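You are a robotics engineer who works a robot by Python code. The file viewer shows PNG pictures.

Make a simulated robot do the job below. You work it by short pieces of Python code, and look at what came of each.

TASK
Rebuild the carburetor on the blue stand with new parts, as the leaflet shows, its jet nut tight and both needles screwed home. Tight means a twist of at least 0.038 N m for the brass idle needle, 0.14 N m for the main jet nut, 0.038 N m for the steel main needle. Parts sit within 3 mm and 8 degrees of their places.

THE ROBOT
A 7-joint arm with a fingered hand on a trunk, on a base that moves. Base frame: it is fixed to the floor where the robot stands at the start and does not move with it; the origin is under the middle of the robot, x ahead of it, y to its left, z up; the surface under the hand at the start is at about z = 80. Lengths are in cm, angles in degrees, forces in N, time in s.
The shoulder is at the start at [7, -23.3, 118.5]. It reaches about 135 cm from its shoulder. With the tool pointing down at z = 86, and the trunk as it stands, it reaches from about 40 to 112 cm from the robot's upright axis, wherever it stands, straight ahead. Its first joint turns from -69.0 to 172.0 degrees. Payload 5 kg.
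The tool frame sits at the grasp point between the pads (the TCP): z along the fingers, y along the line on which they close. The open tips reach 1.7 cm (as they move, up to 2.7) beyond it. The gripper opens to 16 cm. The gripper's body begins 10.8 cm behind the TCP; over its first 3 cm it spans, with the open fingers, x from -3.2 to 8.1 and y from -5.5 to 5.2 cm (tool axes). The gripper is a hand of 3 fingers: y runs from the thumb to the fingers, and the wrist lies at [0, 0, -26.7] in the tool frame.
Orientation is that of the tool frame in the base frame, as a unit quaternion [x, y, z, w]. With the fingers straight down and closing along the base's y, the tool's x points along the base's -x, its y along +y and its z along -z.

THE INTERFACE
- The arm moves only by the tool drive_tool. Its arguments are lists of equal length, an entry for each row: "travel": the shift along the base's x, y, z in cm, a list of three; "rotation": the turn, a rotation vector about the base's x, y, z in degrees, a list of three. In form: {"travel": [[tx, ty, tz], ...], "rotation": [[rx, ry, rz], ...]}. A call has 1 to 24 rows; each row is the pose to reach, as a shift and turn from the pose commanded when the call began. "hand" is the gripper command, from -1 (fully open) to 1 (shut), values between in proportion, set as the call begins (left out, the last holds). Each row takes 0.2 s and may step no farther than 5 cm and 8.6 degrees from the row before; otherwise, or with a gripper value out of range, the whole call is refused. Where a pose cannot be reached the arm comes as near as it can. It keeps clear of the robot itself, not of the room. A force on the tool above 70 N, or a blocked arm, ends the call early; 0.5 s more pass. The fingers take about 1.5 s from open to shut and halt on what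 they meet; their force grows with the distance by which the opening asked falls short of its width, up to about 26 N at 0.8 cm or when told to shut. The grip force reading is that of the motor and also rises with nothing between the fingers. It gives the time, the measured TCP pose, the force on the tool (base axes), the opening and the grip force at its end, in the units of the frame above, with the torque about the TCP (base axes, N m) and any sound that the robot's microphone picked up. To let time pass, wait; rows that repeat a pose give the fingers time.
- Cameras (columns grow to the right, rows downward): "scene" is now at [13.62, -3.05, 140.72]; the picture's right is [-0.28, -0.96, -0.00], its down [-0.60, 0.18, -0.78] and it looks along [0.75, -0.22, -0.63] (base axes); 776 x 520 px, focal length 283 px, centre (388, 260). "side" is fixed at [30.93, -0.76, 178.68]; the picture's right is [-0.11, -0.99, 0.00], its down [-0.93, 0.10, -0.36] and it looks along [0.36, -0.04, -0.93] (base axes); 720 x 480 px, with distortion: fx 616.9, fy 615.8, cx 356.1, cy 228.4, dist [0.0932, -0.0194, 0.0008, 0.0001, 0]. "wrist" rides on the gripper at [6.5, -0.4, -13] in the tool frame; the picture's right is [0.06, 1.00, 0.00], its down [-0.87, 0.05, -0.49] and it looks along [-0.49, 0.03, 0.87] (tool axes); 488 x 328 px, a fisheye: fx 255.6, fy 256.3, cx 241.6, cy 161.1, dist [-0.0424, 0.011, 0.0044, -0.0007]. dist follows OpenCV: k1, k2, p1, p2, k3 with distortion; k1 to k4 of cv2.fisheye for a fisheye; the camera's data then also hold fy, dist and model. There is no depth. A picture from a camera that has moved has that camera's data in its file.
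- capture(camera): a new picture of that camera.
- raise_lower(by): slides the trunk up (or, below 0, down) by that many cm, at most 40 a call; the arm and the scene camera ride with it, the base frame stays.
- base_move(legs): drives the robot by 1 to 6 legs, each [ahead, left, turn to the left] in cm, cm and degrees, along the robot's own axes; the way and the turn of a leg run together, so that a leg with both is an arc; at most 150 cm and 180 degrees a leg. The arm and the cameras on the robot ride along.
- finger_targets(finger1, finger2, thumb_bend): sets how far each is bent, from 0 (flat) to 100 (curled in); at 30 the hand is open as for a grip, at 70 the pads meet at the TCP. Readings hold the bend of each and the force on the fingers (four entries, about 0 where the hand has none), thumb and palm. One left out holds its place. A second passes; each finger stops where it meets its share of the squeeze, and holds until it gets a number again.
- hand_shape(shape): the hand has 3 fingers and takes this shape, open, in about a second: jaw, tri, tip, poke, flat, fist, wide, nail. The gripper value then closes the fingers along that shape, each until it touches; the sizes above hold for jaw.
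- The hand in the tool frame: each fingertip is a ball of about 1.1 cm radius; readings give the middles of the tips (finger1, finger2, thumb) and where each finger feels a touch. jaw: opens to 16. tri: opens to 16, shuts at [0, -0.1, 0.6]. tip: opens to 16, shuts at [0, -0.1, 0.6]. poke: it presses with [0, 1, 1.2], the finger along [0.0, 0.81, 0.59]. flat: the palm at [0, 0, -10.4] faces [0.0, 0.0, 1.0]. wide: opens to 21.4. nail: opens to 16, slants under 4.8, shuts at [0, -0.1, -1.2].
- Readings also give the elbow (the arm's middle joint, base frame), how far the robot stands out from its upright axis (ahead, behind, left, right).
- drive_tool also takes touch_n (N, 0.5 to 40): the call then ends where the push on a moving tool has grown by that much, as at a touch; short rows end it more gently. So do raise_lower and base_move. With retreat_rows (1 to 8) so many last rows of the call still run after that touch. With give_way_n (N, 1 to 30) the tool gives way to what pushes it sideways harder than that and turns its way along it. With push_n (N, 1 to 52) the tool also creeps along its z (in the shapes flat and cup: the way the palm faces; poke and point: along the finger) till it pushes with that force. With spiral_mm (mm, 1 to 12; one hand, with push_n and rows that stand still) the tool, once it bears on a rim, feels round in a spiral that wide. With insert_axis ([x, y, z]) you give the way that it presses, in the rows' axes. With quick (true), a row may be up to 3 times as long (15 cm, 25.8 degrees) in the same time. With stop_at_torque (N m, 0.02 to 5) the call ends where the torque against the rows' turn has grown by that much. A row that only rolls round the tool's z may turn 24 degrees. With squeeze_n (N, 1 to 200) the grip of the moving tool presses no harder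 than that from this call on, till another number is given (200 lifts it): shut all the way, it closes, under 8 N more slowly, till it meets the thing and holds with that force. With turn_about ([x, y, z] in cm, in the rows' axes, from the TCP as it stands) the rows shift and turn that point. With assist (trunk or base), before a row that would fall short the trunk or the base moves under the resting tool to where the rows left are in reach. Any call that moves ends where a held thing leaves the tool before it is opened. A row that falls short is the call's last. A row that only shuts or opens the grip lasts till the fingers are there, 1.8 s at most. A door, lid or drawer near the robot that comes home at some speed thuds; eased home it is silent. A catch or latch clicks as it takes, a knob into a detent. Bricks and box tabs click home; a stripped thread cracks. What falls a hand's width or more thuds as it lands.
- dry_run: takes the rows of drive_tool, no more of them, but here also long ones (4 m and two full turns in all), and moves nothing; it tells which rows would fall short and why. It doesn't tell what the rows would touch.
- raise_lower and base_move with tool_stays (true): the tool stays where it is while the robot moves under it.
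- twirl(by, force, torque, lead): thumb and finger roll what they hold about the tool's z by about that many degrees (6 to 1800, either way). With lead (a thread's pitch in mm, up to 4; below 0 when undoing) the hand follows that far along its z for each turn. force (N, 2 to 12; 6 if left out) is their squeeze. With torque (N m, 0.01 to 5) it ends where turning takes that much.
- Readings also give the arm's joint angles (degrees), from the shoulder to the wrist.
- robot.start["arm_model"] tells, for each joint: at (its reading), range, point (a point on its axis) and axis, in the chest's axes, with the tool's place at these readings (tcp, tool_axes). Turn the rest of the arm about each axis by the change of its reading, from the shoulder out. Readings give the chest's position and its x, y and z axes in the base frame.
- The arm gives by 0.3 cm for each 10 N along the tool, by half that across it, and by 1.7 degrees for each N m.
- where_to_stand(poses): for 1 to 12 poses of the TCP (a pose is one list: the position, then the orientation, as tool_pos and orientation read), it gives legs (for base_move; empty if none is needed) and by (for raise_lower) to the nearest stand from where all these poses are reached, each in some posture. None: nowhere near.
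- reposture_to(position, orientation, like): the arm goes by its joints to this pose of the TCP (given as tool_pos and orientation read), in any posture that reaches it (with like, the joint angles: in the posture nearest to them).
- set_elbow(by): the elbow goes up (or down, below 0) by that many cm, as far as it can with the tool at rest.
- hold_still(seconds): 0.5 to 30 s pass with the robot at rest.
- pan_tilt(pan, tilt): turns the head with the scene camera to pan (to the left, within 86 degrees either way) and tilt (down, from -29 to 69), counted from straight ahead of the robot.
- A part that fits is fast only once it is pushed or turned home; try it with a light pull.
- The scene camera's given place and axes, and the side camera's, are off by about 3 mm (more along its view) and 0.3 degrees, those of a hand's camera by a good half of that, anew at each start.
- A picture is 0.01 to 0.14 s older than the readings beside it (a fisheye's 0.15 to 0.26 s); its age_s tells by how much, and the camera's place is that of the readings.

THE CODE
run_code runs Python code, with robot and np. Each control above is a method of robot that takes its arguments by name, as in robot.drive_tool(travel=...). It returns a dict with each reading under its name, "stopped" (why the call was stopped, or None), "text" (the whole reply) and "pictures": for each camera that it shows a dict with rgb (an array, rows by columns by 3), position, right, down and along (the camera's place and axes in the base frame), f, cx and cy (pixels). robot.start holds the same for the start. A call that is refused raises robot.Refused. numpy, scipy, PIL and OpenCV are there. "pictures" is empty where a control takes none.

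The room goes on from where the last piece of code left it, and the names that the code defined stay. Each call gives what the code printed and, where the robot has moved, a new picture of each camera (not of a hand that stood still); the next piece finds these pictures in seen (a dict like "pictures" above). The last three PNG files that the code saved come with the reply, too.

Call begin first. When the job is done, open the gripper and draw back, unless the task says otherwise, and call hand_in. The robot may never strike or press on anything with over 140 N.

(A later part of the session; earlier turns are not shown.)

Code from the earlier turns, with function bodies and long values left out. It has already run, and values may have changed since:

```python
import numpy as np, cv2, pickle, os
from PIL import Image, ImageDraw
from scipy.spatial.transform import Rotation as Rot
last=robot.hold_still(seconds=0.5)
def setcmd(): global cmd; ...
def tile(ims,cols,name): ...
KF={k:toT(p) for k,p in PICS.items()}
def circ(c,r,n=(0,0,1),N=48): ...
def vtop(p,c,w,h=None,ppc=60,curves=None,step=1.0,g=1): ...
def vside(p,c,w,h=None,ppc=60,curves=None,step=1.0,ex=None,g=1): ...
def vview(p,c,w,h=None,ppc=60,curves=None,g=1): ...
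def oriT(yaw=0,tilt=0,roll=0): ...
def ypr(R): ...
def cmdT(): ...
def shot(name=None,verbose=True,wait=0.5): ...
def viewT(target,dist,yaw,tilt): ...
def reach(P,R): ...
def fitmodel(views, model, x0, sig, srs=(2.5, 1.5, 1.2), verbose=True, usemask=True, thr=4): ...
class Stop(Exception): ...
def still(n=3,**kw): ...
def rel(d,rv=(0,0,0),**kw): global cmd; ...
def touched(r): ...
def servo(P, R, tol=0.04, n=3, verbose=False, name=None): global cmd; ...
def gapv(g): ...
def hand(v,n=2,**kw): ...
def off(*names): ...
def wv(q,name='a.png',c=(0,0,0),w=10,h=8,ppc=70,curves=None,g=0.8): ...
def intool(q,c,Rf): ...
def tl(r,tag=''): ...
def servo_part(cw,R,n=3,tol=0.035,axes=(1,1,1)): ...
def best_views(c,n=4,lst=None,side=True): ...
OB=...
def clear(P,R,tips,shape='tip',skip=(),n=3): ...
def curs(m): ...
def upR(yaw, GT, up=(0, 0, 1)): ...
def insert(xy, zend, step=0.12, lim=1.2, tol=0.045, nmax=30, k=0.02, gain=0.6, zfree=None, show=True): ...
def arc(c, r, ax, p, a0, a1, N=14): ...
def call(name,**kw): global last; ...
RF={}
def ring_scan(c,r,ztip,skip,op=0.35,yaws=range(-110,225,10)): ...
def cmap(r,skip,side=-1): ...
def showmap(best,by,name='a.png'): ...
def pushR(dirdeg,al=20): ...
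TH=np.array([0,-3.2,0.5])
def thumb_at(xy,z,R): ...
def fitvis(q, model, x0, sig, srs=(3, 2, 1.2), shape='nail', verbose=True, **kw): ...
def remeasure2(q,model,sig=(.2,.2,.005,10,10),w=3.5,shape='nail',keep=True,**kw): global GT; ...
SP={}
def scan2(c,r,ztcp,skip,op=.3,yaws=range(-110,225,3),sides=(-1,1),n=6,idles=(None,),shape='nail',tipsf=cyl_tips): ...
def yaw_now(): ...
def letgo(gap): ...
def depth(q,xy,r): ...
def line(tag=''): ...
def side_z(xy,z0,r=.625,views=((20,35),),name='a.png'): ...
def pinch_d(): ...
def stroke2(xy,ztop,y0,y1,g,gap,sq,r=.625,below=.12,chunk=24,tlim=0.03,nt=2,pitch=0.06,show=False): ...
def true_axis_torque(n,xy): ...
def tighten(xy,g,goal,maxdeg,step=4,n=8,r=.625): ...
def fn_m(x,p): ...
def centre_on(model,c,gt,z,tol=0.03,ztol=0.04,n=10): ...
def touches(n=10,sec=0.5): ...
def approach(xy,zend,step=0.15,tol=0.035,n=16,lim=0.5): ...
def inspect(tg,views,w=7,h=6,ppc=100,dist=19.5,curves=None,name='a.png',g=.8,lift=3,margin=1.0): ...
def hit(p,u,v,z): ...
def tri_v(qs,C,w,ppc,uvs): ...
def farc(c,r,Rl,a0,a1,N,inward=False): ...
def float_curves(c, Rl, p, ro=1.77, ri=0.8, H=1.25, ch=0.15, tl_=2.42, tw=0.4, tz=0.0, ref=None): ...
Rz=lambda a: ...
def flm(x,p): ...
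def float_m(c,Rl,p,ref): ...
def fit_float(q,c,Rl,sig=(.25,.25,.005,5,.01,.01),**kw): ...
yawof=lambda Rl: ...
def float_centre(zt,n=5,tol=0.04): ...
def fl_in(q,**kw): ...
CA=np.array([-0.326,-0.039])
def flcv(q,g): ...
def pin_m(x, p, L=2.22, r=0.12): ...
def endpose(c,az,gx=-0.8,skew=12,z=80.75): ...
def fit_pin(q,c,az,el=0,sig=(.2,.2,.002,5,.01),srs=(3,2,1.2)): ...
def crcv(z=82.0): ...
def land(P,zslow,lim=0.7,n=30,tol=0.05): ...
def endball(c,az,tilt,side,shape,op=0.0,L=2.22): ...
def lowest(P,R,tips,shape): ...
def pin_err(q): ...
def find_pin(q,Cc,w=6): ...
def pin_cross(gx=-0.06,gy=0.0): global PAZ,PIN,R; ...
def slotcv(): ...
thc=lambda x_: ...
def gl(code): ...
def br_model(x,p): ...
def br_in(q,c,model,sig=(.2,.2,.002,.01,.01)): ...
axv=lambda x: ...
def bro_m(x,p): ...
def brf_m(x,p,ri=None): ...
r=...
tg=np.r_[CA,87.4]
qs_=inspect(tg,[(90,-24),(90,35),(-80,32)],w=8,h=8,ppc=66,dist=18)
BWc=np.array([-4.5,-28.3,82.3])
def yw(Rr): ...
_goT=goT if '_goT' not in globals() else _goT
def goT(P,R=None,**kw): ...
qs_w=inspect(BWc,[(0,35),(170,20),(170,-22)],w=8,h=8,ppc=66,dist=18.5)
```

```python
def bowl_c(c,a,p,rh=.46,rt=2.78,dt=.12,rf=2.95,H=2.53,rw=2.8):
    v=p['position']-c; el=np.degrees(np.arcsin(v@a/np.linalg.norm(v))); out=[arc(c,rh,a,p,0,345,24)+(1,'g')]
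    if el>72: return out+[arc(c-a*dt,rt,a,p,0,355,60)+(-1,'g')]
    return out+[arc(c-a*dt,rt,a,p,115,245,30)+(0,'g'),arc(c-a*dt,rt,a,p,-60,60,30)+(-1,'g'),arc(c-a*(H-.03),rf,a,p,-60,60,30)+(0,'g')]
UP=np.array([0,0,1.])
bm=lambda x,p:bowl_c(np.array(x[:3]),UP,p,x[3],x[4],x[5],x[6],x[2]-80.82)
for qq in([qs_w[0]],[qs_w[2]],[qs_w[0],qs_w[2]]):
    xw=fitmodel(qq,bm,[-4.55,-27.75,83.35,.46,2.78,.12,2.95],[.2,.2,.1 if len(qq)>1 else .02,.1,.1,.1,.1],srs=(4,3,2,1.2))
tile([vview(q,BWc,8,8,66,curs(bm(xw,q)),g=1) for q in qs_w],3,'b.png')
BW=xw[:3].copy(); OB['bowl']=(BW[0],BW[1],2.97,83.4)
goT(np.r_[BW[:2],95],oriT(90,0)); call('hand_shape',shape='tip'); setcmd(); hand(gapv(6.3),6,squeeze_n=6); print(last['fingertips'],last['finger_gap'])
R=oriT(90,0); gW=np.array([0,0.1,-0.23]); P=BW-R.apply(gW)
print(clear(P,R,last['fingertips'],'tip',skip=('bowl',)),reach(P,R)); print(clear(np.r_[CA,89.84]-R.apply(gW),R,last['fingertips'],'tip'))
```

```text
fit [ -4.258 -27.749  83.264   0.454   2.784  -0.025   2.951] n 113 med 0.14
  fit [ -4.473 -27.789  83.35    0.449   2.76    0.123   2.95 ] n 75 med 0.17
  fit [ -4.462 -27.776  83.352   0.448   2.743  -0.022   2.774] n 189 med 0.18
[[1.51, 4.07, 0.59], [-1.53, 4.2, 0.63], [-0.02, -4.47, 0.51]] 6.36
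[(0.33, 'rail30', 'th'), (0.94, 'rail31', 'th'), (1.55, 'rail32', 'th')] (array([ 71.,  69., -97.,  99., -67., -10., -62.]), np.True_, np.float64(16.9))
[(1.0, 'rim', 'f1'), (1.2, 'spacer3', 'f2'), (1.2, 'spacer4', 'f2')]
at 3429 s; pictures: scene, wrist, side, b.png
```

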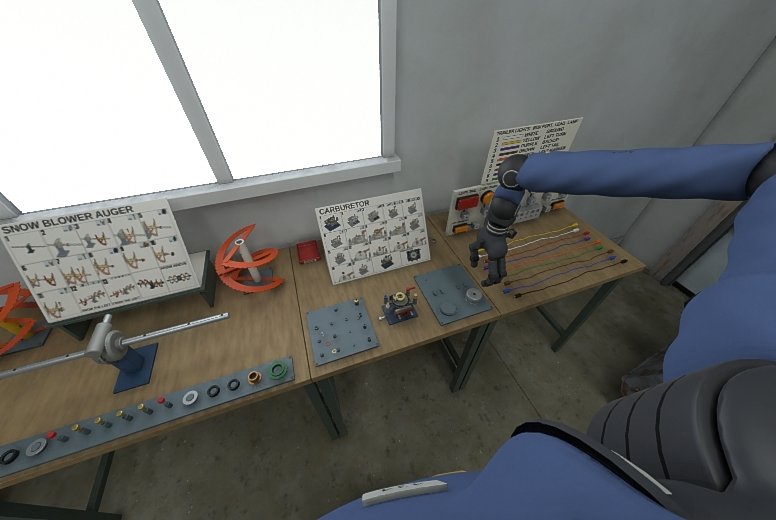

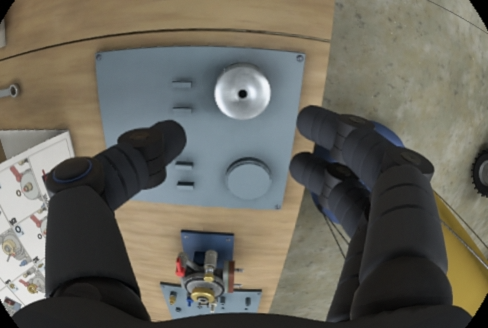

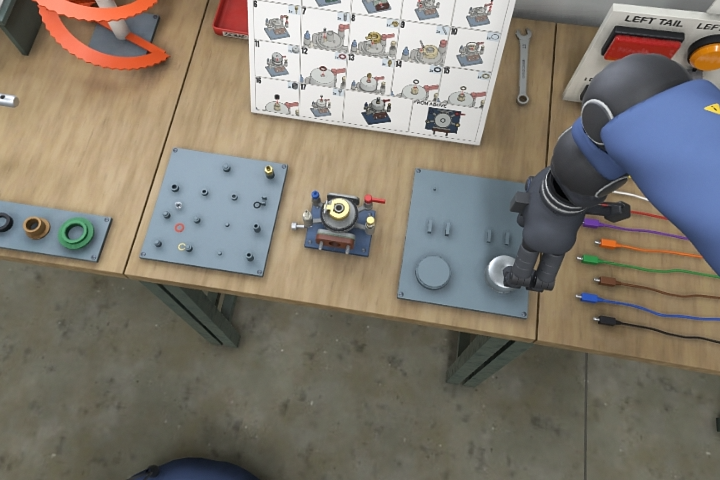

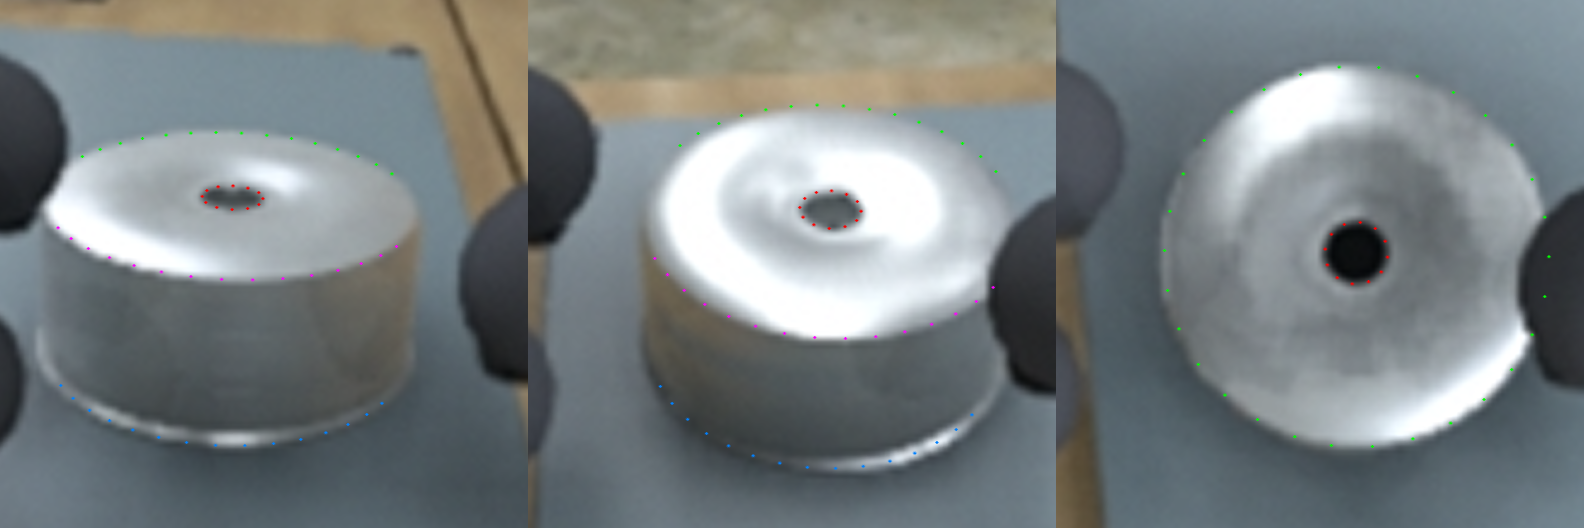

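```python
BW=np.array([-4.46,-27.78,83.32])
def bowl_m(x,p):
    c=np.array(x[:3]); a=axv(x)
    return [arc(c,.45,a,p,0,345,24)+(1,'g'),arc(c,2.76,a,p,100,260,40)+(0,'g'),arc(c,2.76,a,p,-70,70,36)+(-1,'g')]
goT(P+[0,0,4.5],R); q=servo(P+[0,0,3.0],R,n=2,tol=0.06)
for zt in(2.0,1.0,0.0):
    for i in range(4):
        q=shot(verbose=False); x,ct,cv=br_in(q,BW,bowl_m); e=R.apply(ct-gW-[0,0,zt])
        if np.abs(e).max()<0.07: break
        r=rel(e*0.85)
        if touched(r): tl(r); raise Stop('touch')
r=still(8,hand=1,squeeze_n=7); tl(r); print(r['fingertips'])
q=shot(verbose=False); x,ct,cv=br_in(q,BW,bowl_m,sig=(.2,.2,.002,.01,.01)); GT=intool(q,x[:3],Rot.identity())
im0=wv(q,None,c=(0,0,0),w=9,h=8,ppc=80,g=1,curves=cv)
for i in range(4): r=rel((0,0,0.3))
tl(r); q=shot(verbose=False); x,m=remeasure2(q,bowl_m,sig=(.1,.1,.1,3,3),shape='tip',keep=False)
tile([im0,wv(q,None,c=(0,0,0),w=9,h=8,ppc=80,g=1,curves=curs(m(x,q)))],2,'a.png')
```

```text
ring [ -4.48 -27.73  83.32  -0.    -0.  ] in tool [-0.07  0.06  2.83] 19
  ring [ -4.46 -27.77  83.32  -0.    -0.  ] in tool [0.07 0.13 1.99] 16
  ring [ -4.48 -27.76  83.32  -0.    -0.  ] in tool [-0.05  0.06  1.81] 16
  ring [ -4.48 -27.75  83.32  -0.    -0.  ] in tool [-0.06  0.06  1.82] 17
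  ring [ -4.47 -27.75  83.32  -0.    -0.  ] in tool [0.01 0.13 0.95] 13
  ring [ -4.48 -27.74  83.32  -0.    -0.  ] in tool [-0.01  0.08  0.78] 12
  ring [ -4.48 -27.75  83.32  -0.    -0.  ] in tool [-0.02  0.08  0.78] 12
  ring [ -4.45 -27.66  83.15  -0.    -0.  ] in tool [-0.07  0.09  0.09] 14
  ring [ -4.46 -27.68  83.14  -0.    -0.  ] in tool [ 0.05  0.07 -0.15] 12
  ring [ -4.49 -27.66  83.14  -0.    -0.  ] in tool [-0.01  0.07 -0.24] 10
 t 3445.1 z 82.95 gap 5.02 gf 6.8 ff [3.3, 2.8, 6.1] touch [[1.14, 2.8, 0.66], [-1.23, 2.65, 0.53], [0.03, -2.72, 0.45]] 
[[1.62, 3.5, 0.61], [-1.53, 3.52, 0.6], [0.02, -3.74, 0.49]]
  ring [ -4.56 -27.67  83.19  -0.    -0.  ] in tool [-0.01  0.15 -0.29] 11
 t 3448.1 z 84.2 gap 5.02 gf 7.4 ff [3.2, 2.8, 6.0] touch [[1.1, 2.81, 0.56], [-1.2, 2.71, 0.61], [0.03, -2.68, 0.58]] 
  fit [ -4.467 -27.836  84.593  -2.693  -1.999] n 98 med 0.28
  in tool [ 0.07   0.159 -0.44 ] [-0.045  0.038 -0.998]
at 3449 s; pictures: scene, wrist, side, a.png
```

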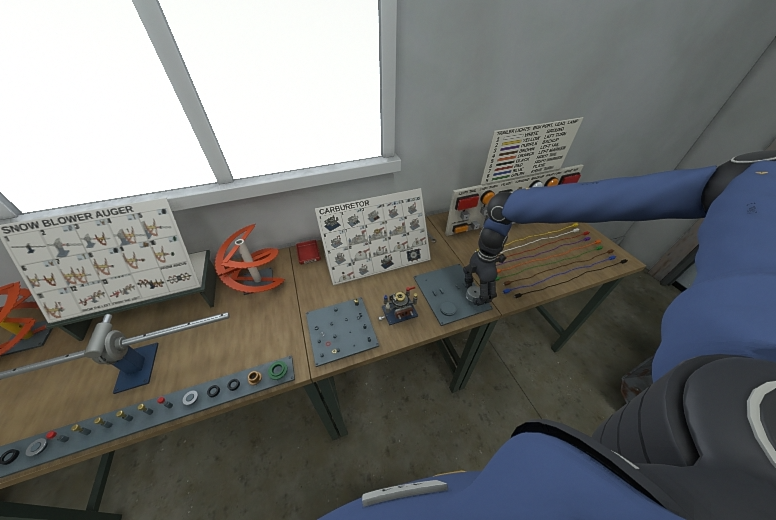

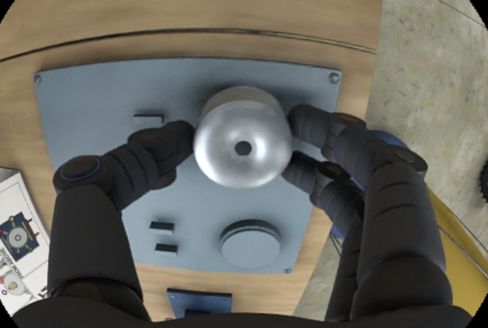

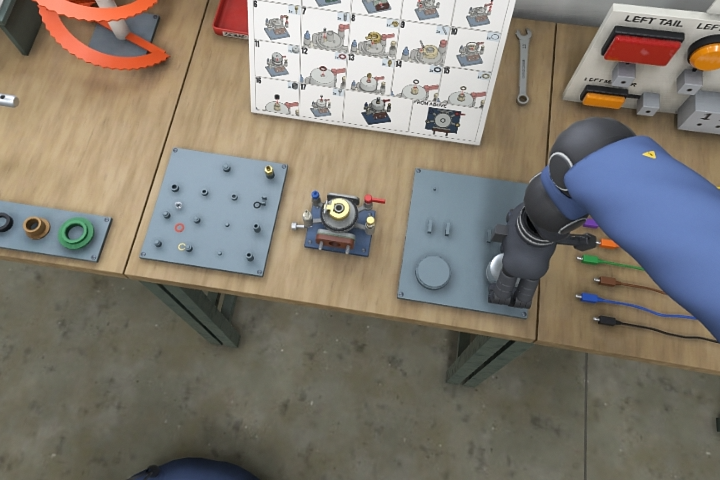

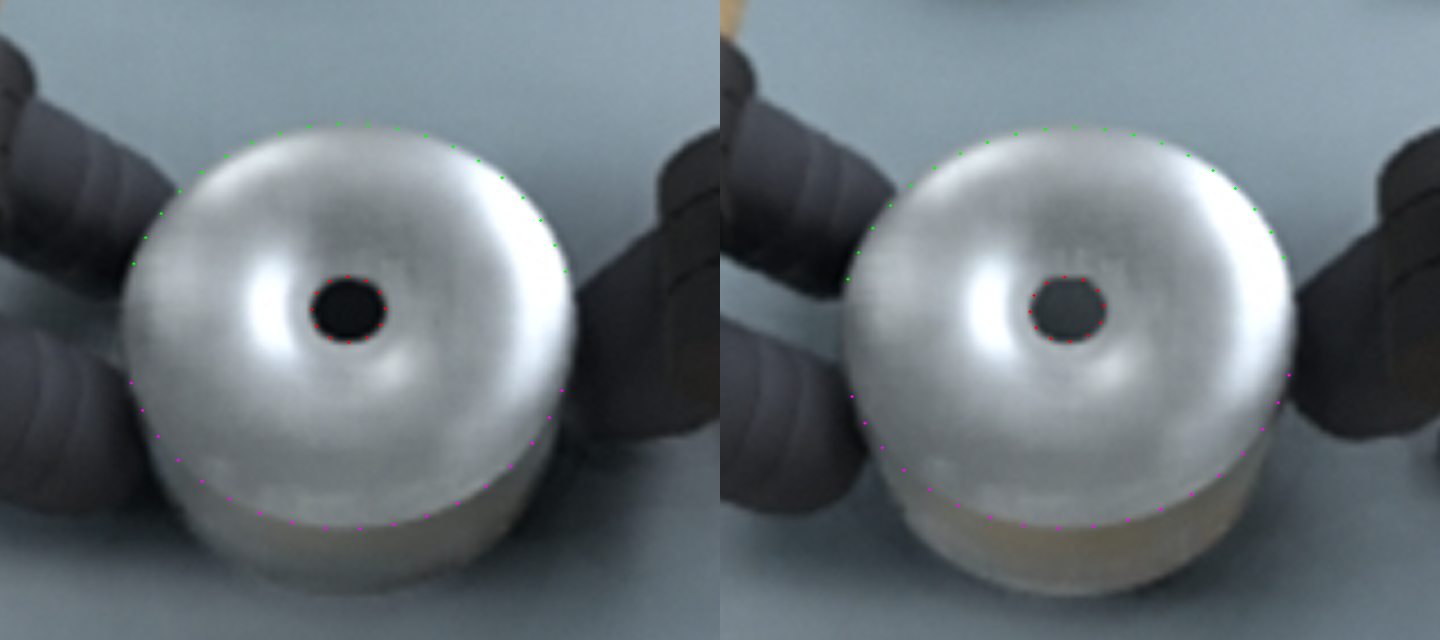

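```python
GT=(np.array([0.04,0.155,-0.39]),GT[1]); HB=2.48; OB.pop('bowl')
R=upR(90,GT); cw=np.r_[CA+[0,0.15],89.5+HB+1.2]; P=cw-R.apply(GT[0])
goT(np.r_[cmdT()[0][:2],P[2]+0.5],step=1.0); goT(P+[0,0,0.5],R,step=1.5); tl(last)
q=servo_part(np.r_[CA+[0,0.15],89.5+HB+0.5],R,n=3)
x,m=remeasure2(q,bowl_m,sig=(.1,.1,.02,.5,.5),shape='tip',keep=False)
q,s,hs=insert(CA+[0,0.15],88.5+HB,step=0.22,lim=0.7); print(s)
if s=='end':
    q,s,hs=insert(CA,87.75+HB,step=0.18,lim=0.7); print(s)
x,m=remeasure2(q,bowl_m,sig=(.1,.1,.02,.5,.5),shape='tip',keep=False)
wv(q,'a.png',c=(0.5,0,0.5),w=10,h=9,ppc=100,g=1,curves=curs(m(x,q))+[circ([*CA,87.25],3.1,N=96),circ([*CA,89.5],.475)]);
```

```text
t 3455.3 z 93.6 gap 5.01 gf 7.0 ff [3.3, 2.7, 6.1] touch [[1.07, 2.77, 0.61], [-1.21, 2.69, 0.57], [0.01, -2.72, 0.51]] 
  part [-0.333  0.066 92.729] n 32
  part [-0.361  0.134 92.503] n 33
  part [-0.358  0.13  92.499] n 34
  fit [-0.354  0.15  92.48  -1.118 -0.564] n 100 med 0.17
  in tool [ 0.02   0.151 -0.371] [-0.016  0.015 -1.   ]
0 e [-0.   -0.04] z 92.25 F [-0.1  0.  -0.2] [3.2 2.8 6. ]   
1 e [ 0.06 -0.02] z 92.12 F [-0.  -0.  -0.4] [3.2 2.7 6.2]   
2 e [-0.03  0.04] z 91.78 F [ 0.1  0.1 -0.1] [3.2 2.8 6.1]   
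3 e [-0.02 -0.03] z 91.62 F [ 0.2  0.  -0.4] [3.1 2.8 6. ]   
4 e [-0.06  0.03] z 91.37 F [-0.  -0.1 -0.4] [3.2 2.8 6. ]   
5 e [-0.02 -0.03] z 91.13 F [ 0.  -0.2 -0.1] [3.2 2.8 6.1]   
6 e [0.   0.01] z 90.96 F [ 0.  -0.1 -0.4] [3.2 2.8 6.2]   
end
0 e [0.02 0.08] z 91.01 F [ 0.2  0.3 -0.1] [3.2 2.8 6. ]   
1 e [0.02 0.  ] z 90.83 F [0.1 0.1 0. ] [3.2 2.8 6.1]   
2 e [0.06 0.02] z 90.69 F [ 0.1  0.3 -0.3] [3.1 2.8 6.1]   
3 e [-0.04 -0.02] z 90.44 F [-0.2 -0.3 -0.3] [3.2 2.8 6.1]   
4 e [-0.    0.01] z 90.29 F [ 0.1 -0.4 -0.3] [3.3 2.8 6.1]   
5 e [-0.04  0.01] z 90.18 F [-0.1 -0.1 -0.5] [3.2 2.8 6.2]   
end
  fit [-0.355 -0.041 90.171 -3.283 -0.868] n 99 med 0.27
  in tool [ 0.049  0.145 -0.385] [-0.053  0.02  -0.998]
at 3475 s; pictures: scene, wrist, side, a.png
```

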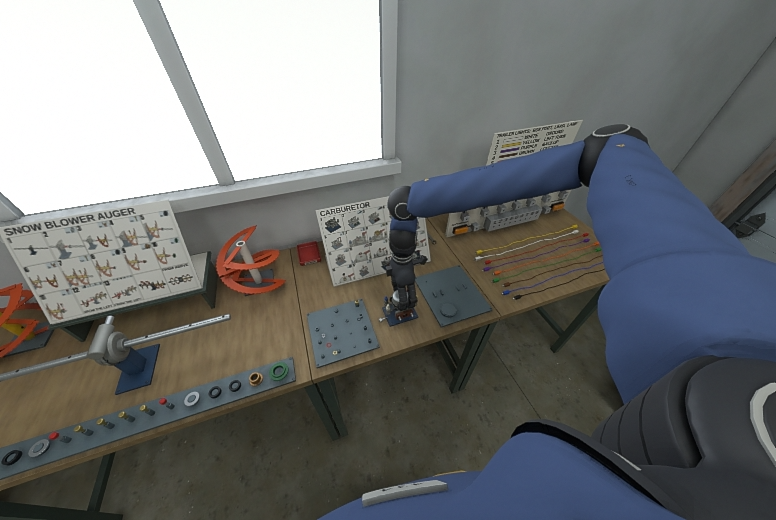

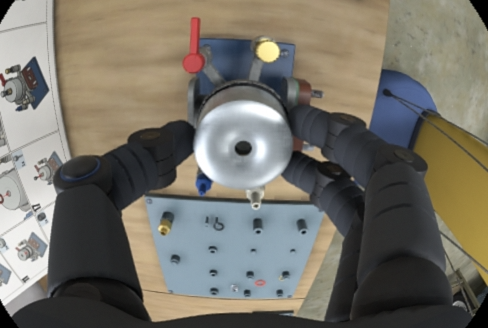

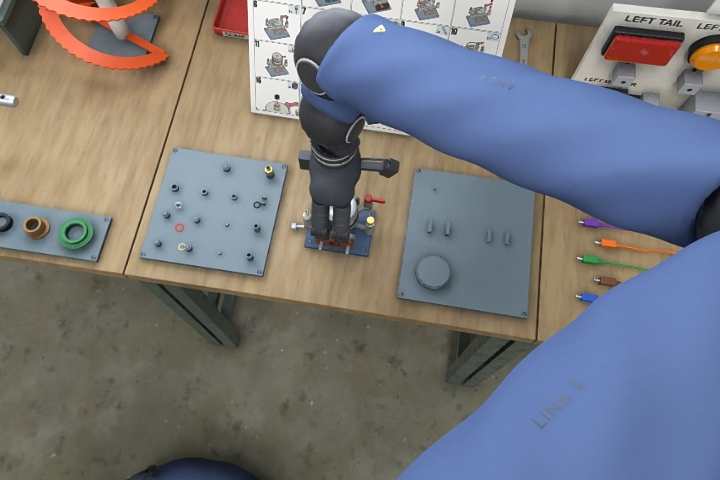

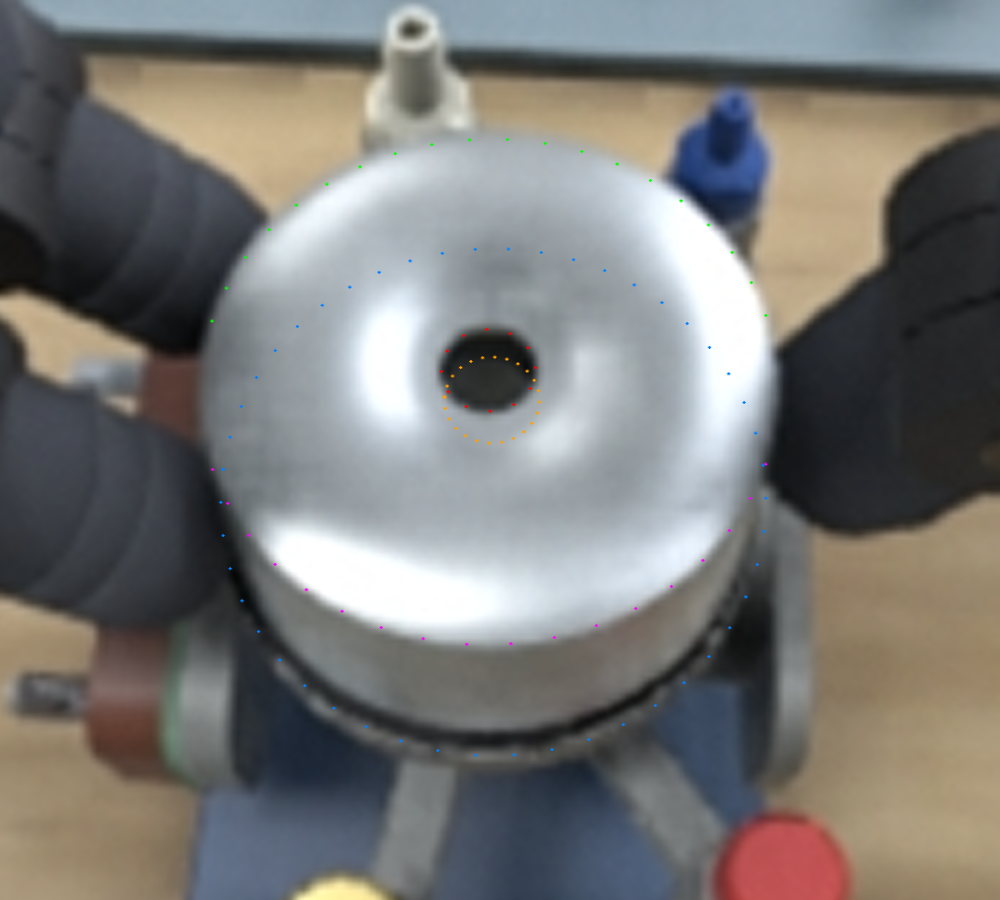

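```python
q,s,hs=insert(CA,87.0+HB,step=0.07,lim=1.2,tol=0.035); print(s,hs); tl(last)
wv(q,'a.png',c=(0.5,0,0.5),w=10,h=9,ppc=100,g=1,curves=[circ([*CA,87.25],3.1,N=96),circ([*CA,89.5],.475)]);
```

```text
0 e [0.01 0.02] z 90.09 F [-0.   0.1  0.1] [3.2 2.8 6.1]   
1 e [ 0.01 -0.05] z 90.03 F [-0.2  0.2 -0.2] [3.2 2.7 6.1]   
2 e [ 0.05 -0.02] z 89.98 F [-0.1  0.1 -0. ] [3.2 2.8 6.1]   
3 e [-0.01  0.04] z 89.82 F [-0.4 -0.5  0.1] [3.4 3.  6. ]   
4 e [ 0.01 -0.02] z 89.77 F [-0.6  0.4  0.1] [3.3 3.  5.9]   
5 e [ 0.02 -0.01] z 89.76 F [-1.1 -0.1  0.7] [3.8 3.4 5.9]   
6 e [-0.01  0.04] z 89.74 F [ 0.1 -0.5  1.6] [3.5 2.9 6.7]   
force []
 t 3482.6 z 89.33 gap 5.02 gf 7.0 ff [3.5, 2.9, 6.7] touch [[1.08, 2.77, 0.64], [-1.2, 2.73, 0.57], [-0.01, -2.65, 0.47]]
at 3483 s; pictures: scene, wrist, side, a.png
```

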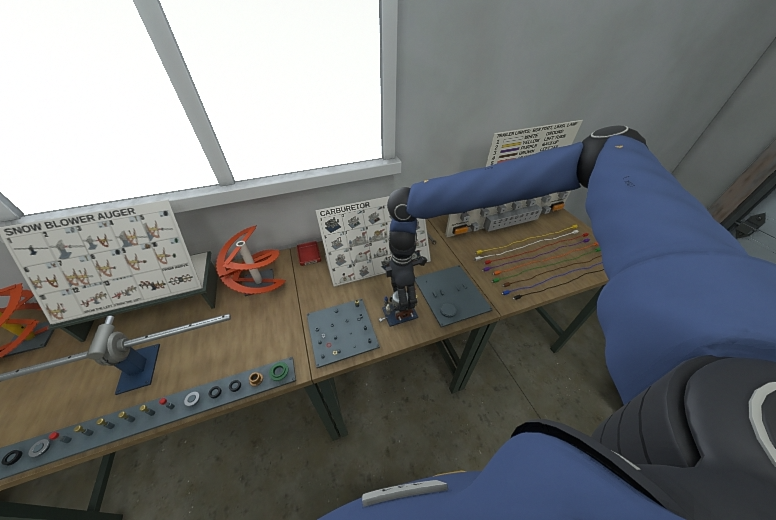

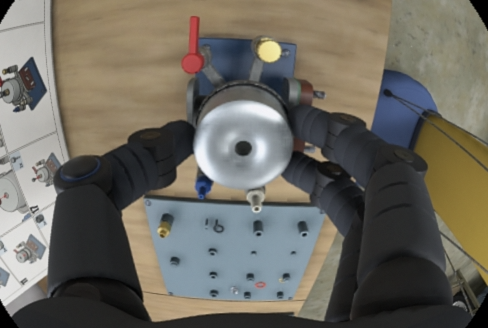

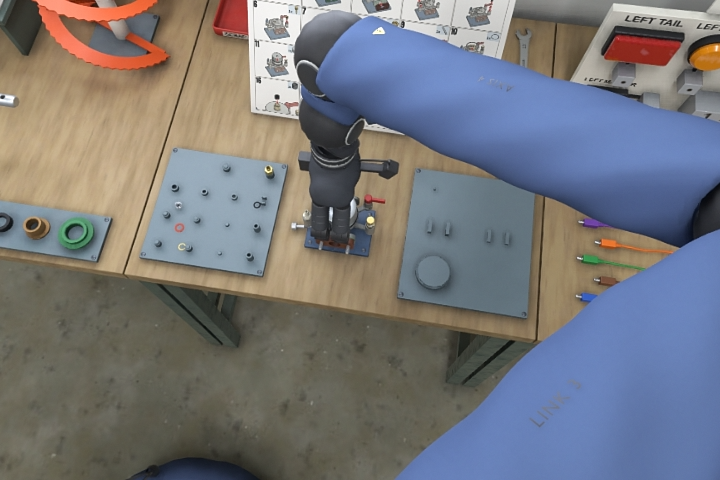

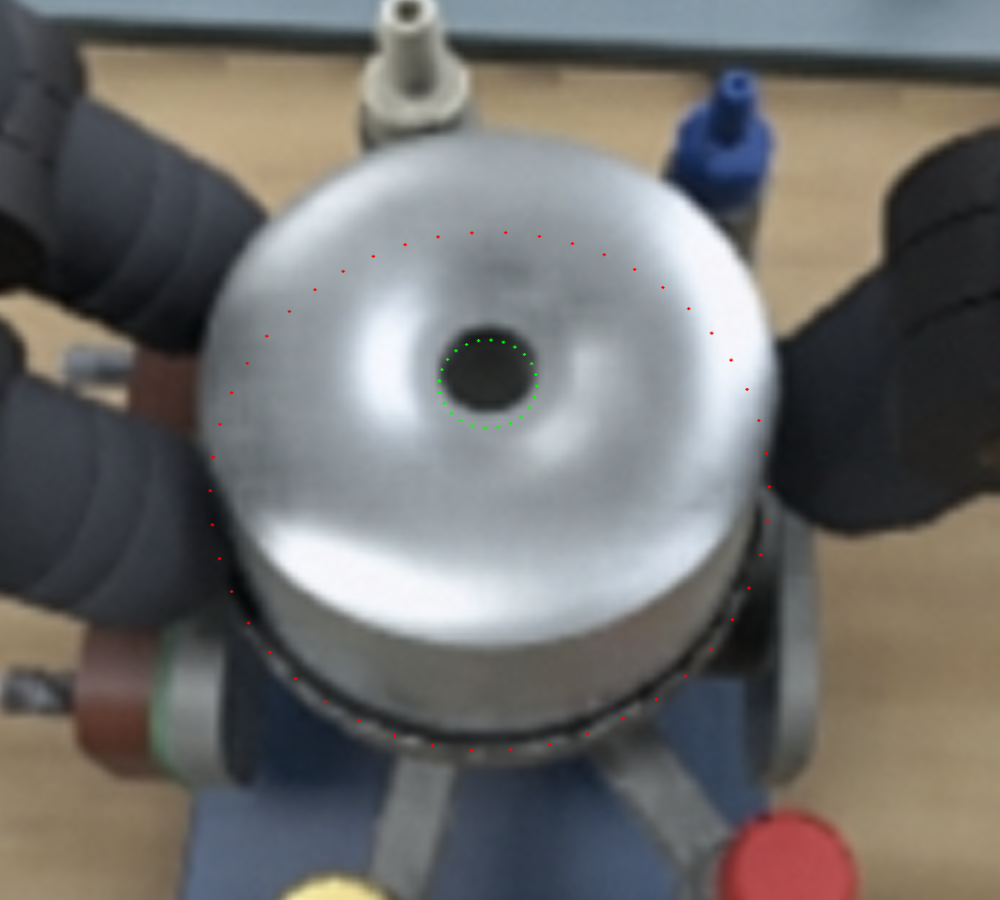

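```python
r=letgo(6.3); tl(r)
for i in range(4): r=rel((0,0,0.8))
rel((0,0,2)); hand(gapv(5.0),4)
for k in('float','seat','post1','post2','col','pinH'): OB.pop(k,None)
OB['bowl']=(CA[0],CA[1],2.8,89.8); off('col')
tg=np.r_[CA,88.8]; qs_=inspect(tg,[(90,-24),(90,42),(0,42)],w=8,h=8,ppc=66,dist=19)
tile([vview(q,tg,8,8,66,None,g=.8) for q in qs_],3,'b.png')
bm2=lambda x,p:bowl_c(np.array(x[:3]),axv(x),p,.45,2.76,0,2.9,2.48)
for q in qs_: x,m=fitvis(q,bm2,[*CA,89.77,0,0],(.1,.1,.05,1,1),shape='tip')
```

```text
t 3484.6 z 89.3 gap 6.24 gf 0.1 ff [0.0, 0.1, 0.0] touch None 
  fit [-0.316 -0.018 89.783 -0.417 -0.219] n 80 med 0.1
  fit [-0.322 -0.05  89.835 -0.255  0.353] n 102 med 0.17
  fit [-0.298 -0.085 89.81  -0.911  0.715] n 110 med 0.23
at 3505 s; pictures: scene, wrist, side, a.png, b.png
```

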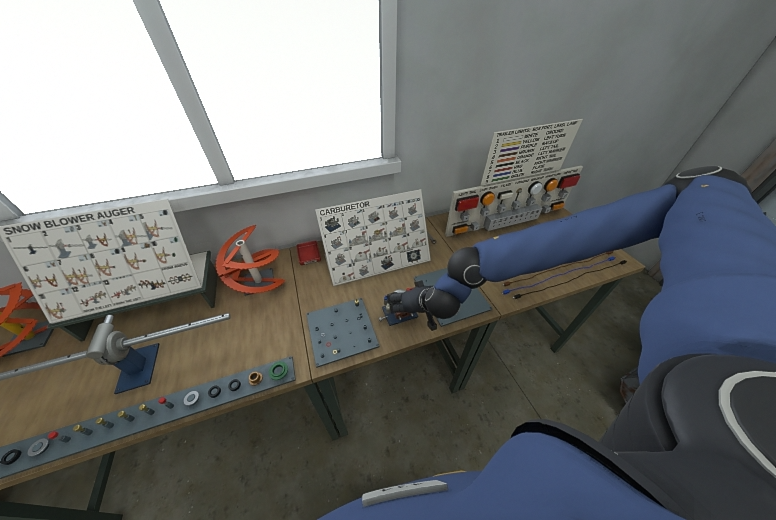

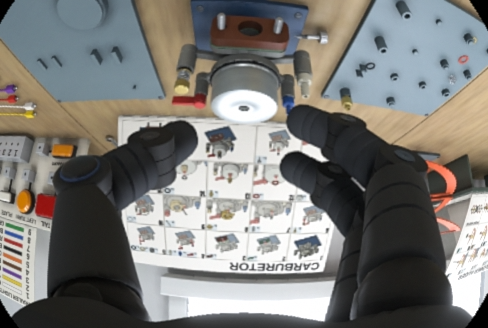

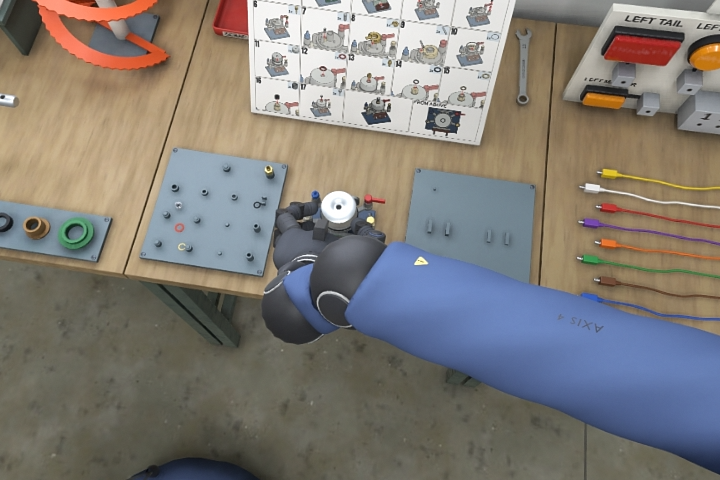

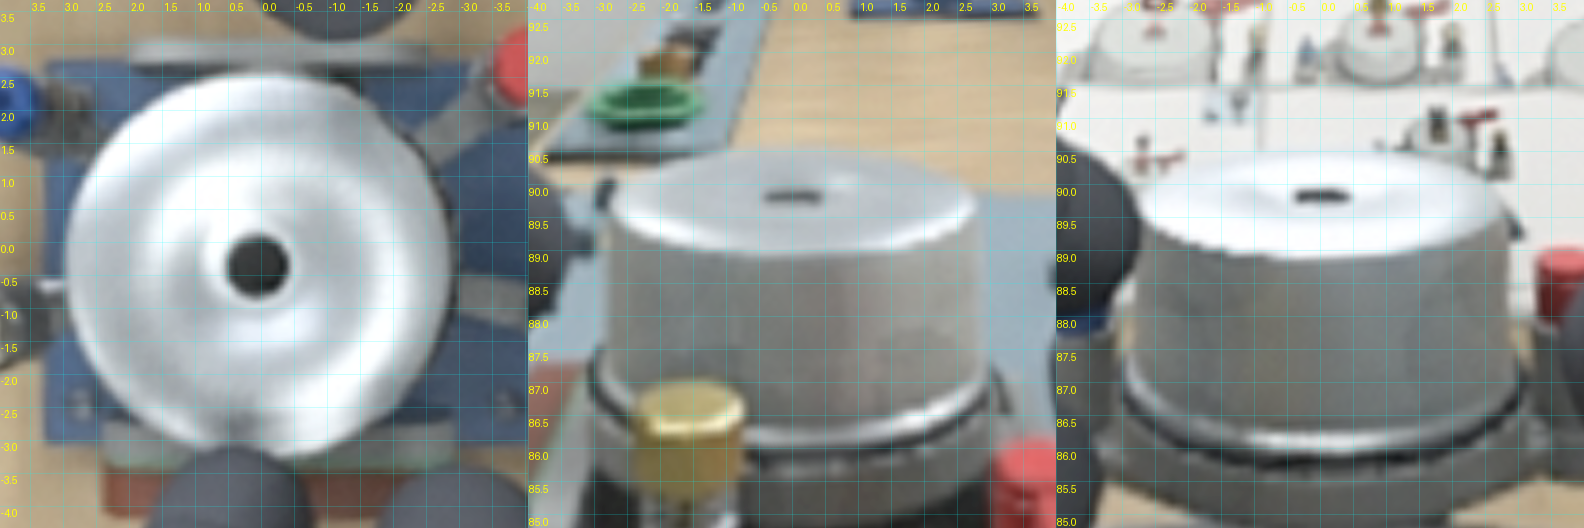

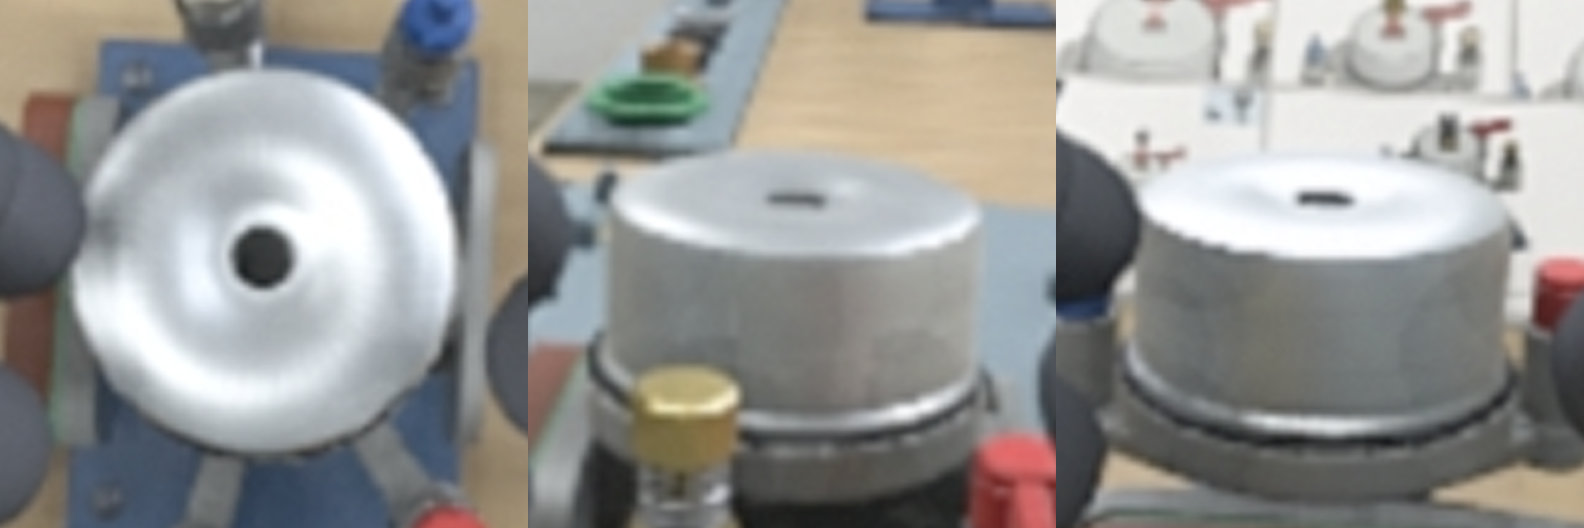

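```python
for n_ in('red','wB','oA'):
    print(n_,ring_scan(RF[n_][:2],RF[n_][3],80.85,(n_,),yaws=range(-110,225,3))[:6])
print(scan2(SP['spr1'][:2],.52,80.8,('spr1',)))
goT(cmdT()[0]+[0,0,1]); goT(np.array([-2,21,95.0]),oriT(0,0)); call('hand_shape',shape='nail'); setcmd(); hand(gapv(4.5),6,squeeze_n=4)
best,by=cmap(0.79,('red',)); 
P,R=viewT(np.array([-1,22,80.8]),25,0,-15); goT(P,R); q=shot(verbose=False); KF['A4old']=KF['A4']
im=Image.fromarray(vtop(q,(-0.3,21.6,80.82),21,21,52,step=1,g=0.8)); im.save('b.png'); showmap(best,by)
```

```text
red [((-0.09, 'p5', 'f1'), -1, 199), ((-0.14, 'p5', 'f2'), -1, 202), ((-0.23, 'p5', 'f1'), -1, 196), ((-0.23, 'p7', 'f2'), 1, 64), ((-0.3, 'p5', 'f2'), -1, 205), ((-0.31, 'p7', 'f1'), 1, 61)]
wB [((0.25, 'p7', 'f1'), -1, -74), ((0.18, 'red', 'f1'), 1, -95), ((0.16, 'red', 'th'), 1, 85), ((0.14, 'p4', 'f1'), -1, 136), ((0.14, 'red', 'th'), 1, 88), ((0.12, 'p7', 'f1'), -1, -71)]
oA [((0.34, 'cradle1', 'f1'), -1, 142), ((0.26, 'cradle2', 'f1'), -1, 145), ((0.2, 'holdSN', 'f2'), -1, 139), ((0.18, 'cradle2', 'f1'), -1, 148), ((0.12, 'holdF', 'f1'), -1, -23), ((0.11, 'cradle2', 'f1'), -1, 151)]
[((-0.09, 'p8', 'f1'), (-0.04, 'p8', 'f1'), -1, 34, None), ((-0.09, 'p8', 'f1'), (-0.05, 'p8', 'f1'), 1, 70, None), ((-0.11, 'p8', 'f2'), (-0.08, 'p8', 'f2'), -1, 37, None), ((-0.12, 'p8', 'f2'), (-0.07, 'p8', 'f2'), 1, 73, None), ((-0.13, 'holdW', 'f1'), (0.04, 'holdB', 'f1'), -1, 208, None), ((-0.14, 'holdB', 'f1'), (-0.06, 'holdW', 'f1'), -1, 205, None)]
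at 3514 s; pictures: scene, wrist, side, b.png, a.png
```

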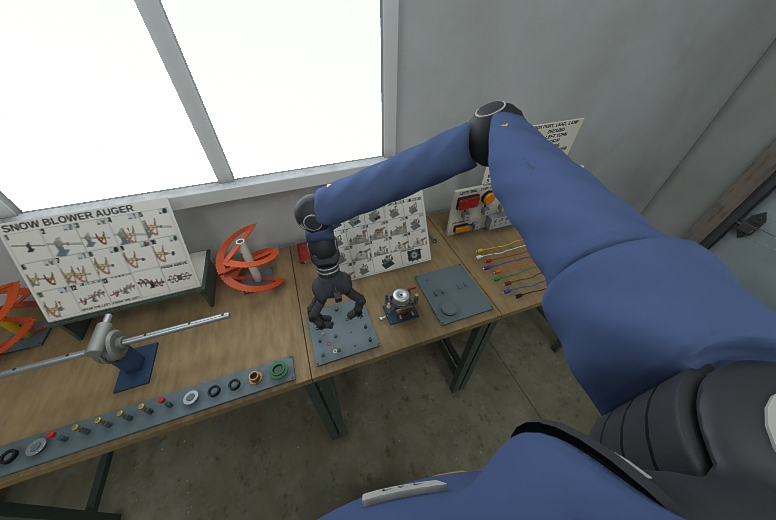

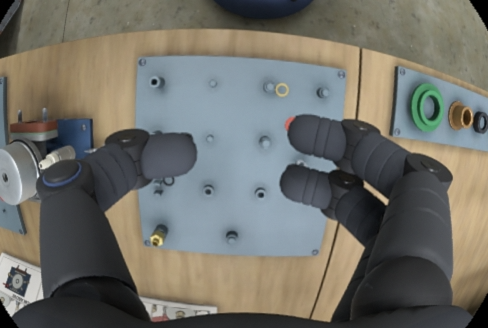

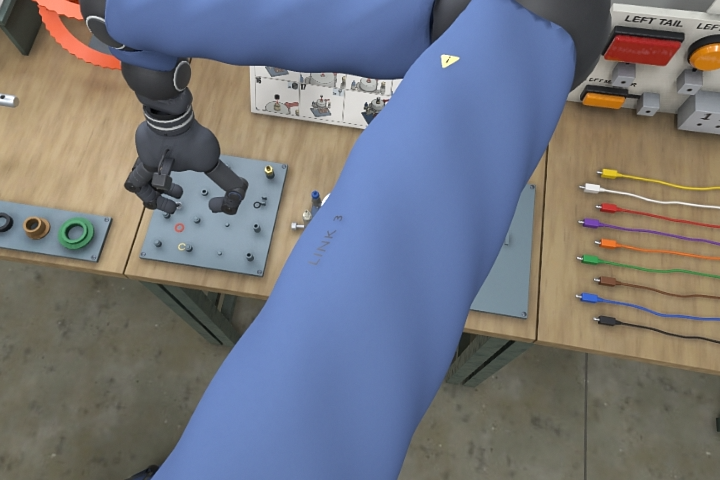

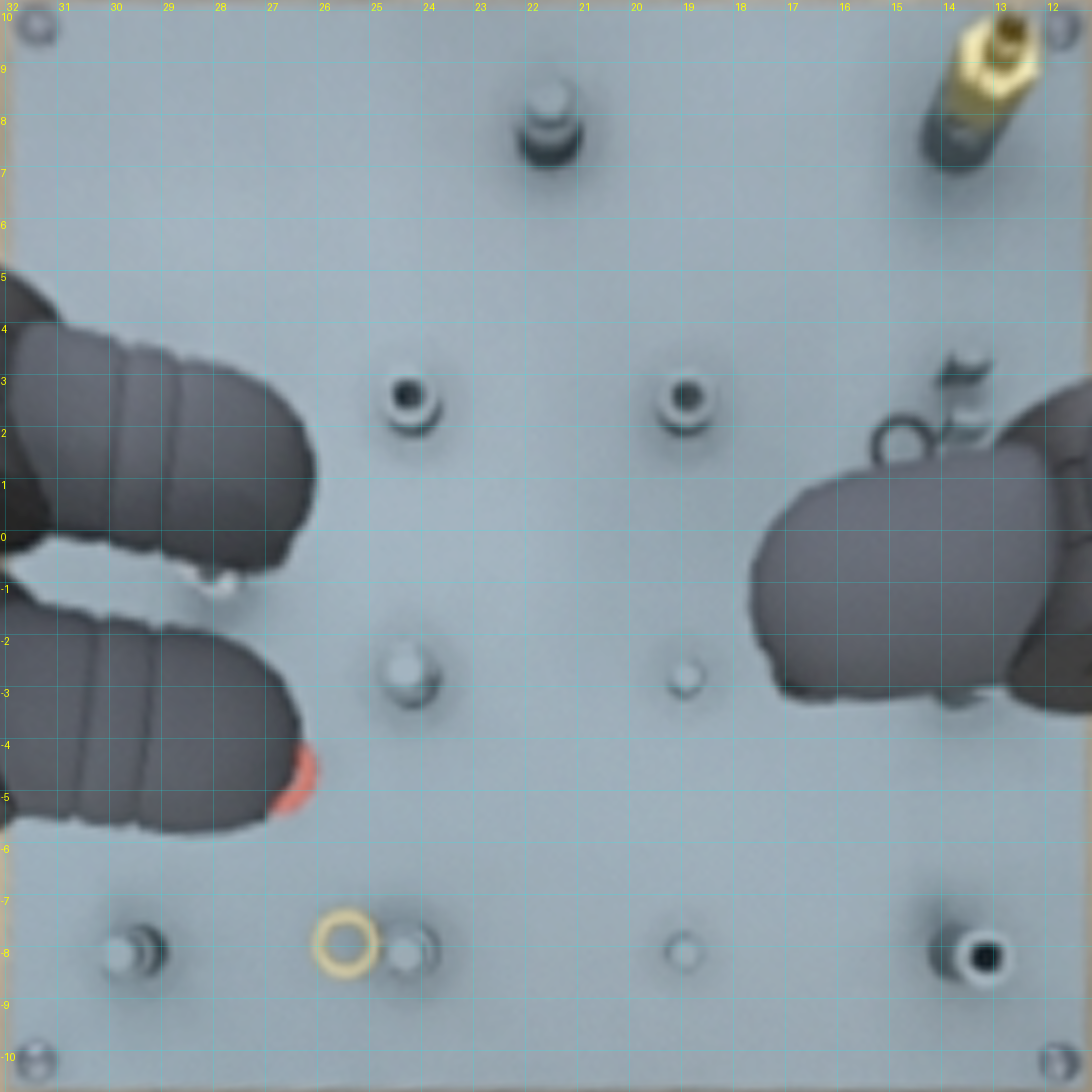

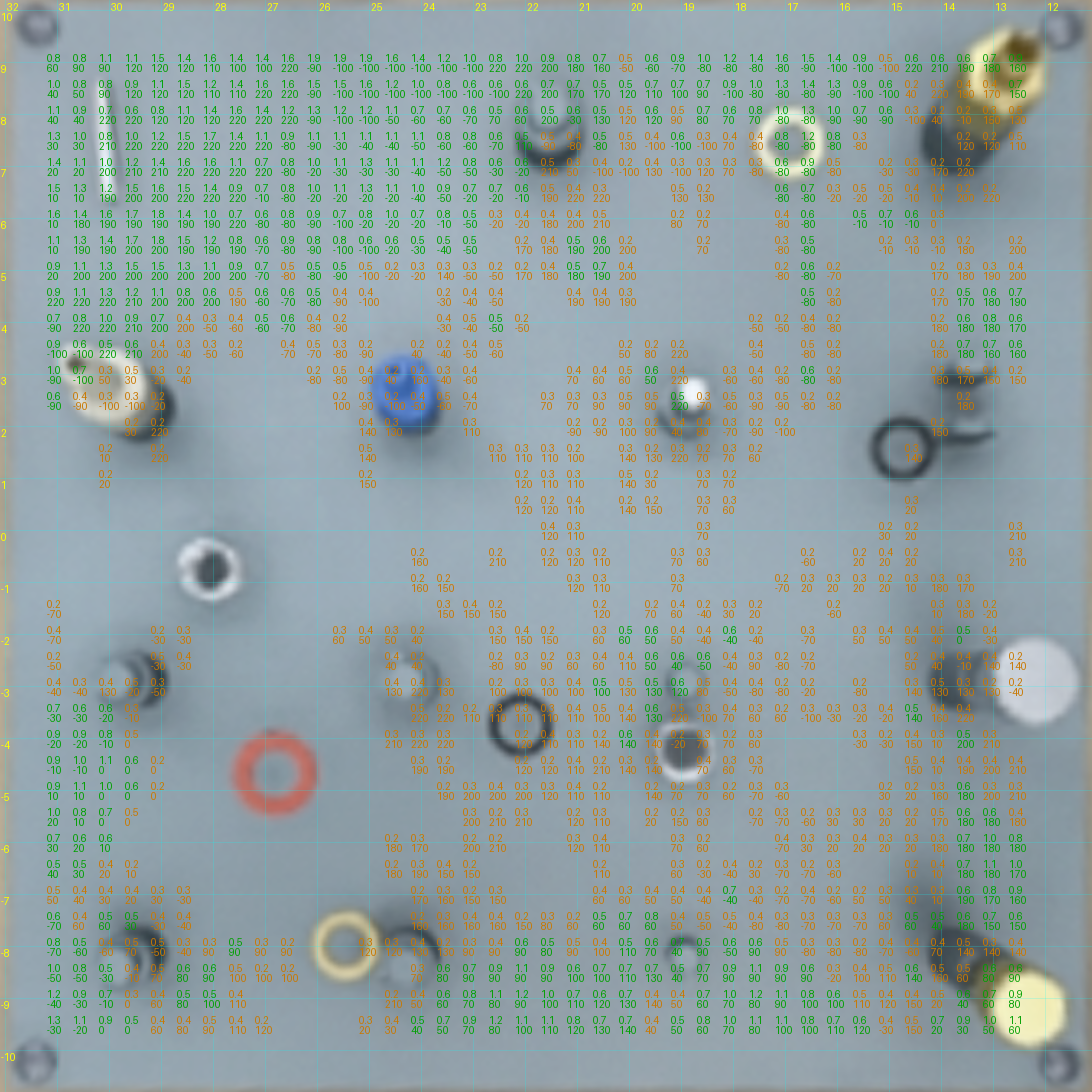

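```python
print(best_views([-2.9,29.37,81.5])[:4],best_views([2.3,29.37,81.3])[:3])
goT(np.r_[cmdT()[0][:2],95.0],oriT(0,0)); call('hand_shape',shape='tip'); setcmd(); hand(gapv(4.0),6,squeeze_n=4); print(last['fingertips'],TH)
qs_g=inspect(np.array([-1.5,28.3,81.4]),[(-20,40)],w=10,h=5,ppc=100,dist=19)
qg=qs_g[0]
tile([vside(qg,np.array([*OB[k][:2],81.5]),2.4,2.4,160,None,step=.2,g=.8) for k in('p8','spr1','holdW','p5')],4,'b.png')
for d_ in(85,90,95,100):
    R=pushR(d_,17); u=np.array([np.cos(np.radians(d_)),np.sin(np.radians(d_))])
    print(d_,[clear(thumb_at(RF['red'][:2]+u*s,82.25,R),R,last['fingertips'],'tip',skip=('red',),n=1)[0] for s in(-1.4,-.8,0,1,2.3)],reach(thumb_at(RF['red'][:2],82.25,R),R))
```

```text
[('A10', np.float64(27.6), 33, -82), ('A8', np.float64(29.5), 41, -81), ('A5', np.float64(21.1), 45, -148), ('A12', np.float64(26.2), 48, -24)] [('A10', np.float64(27.6), 33, -95), ('A5', np.float64(24.7), 38, -156), ('A0', np.float64(28.3), 42, -143)]
[[1.45, 3.11, 0.65], [-1.51, 2.96, 0.57], [0.06, -3.21, 0.54]] [ 0.  -3.2  0.5]
85 [(0.53, 'p5', 'th'), (0.64, 'p5', 'th'), (0.83, 'p5', 'th'), (0.75, 'p8', 'th'), (0.05, 'p8', 'th')] (array([  72.,   31., -100.,  108.,  -59.,  -17.,   74.]), np.True_, np.float64(25.5))
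90 [(0.35, 'p5', 'th'), (0.49, 'p5', 'th'), (0.7, 'p5', 'th'), (0.82, 'p8', 'th'), (0.25, 'p8', 'th')] (array([  72.,   31., -100.,  107.,  -59.,  -15.,   70.]), np.True_, np.float64(25.4))
95 [(0.18, 'p5', 'th'), (0.35, 'p5', 'th'), (0.58, 'p5', 'th'), (0.89, 'p8', 'th'), (0.45, 'p8', 'th')] (array([  73.,   31., -101.,  107.,  -59.,  -13.,   65.]), np.True_, np.float64(25.2))
100 [(0.02, 'p5', 'th'), (0.2, 'p5', 'th'), (0.48, 'p5', 'th'), (0.89, 'p5', 'th'), (0.65, 'p8', 'th')] (array([  73.,   31., -101.,  106.,  -59.,  -11.,   60.]), np.True_, np.float64(25.0))
at 3525 s; pictures: scene, wrist, side, a.png, b.png
```

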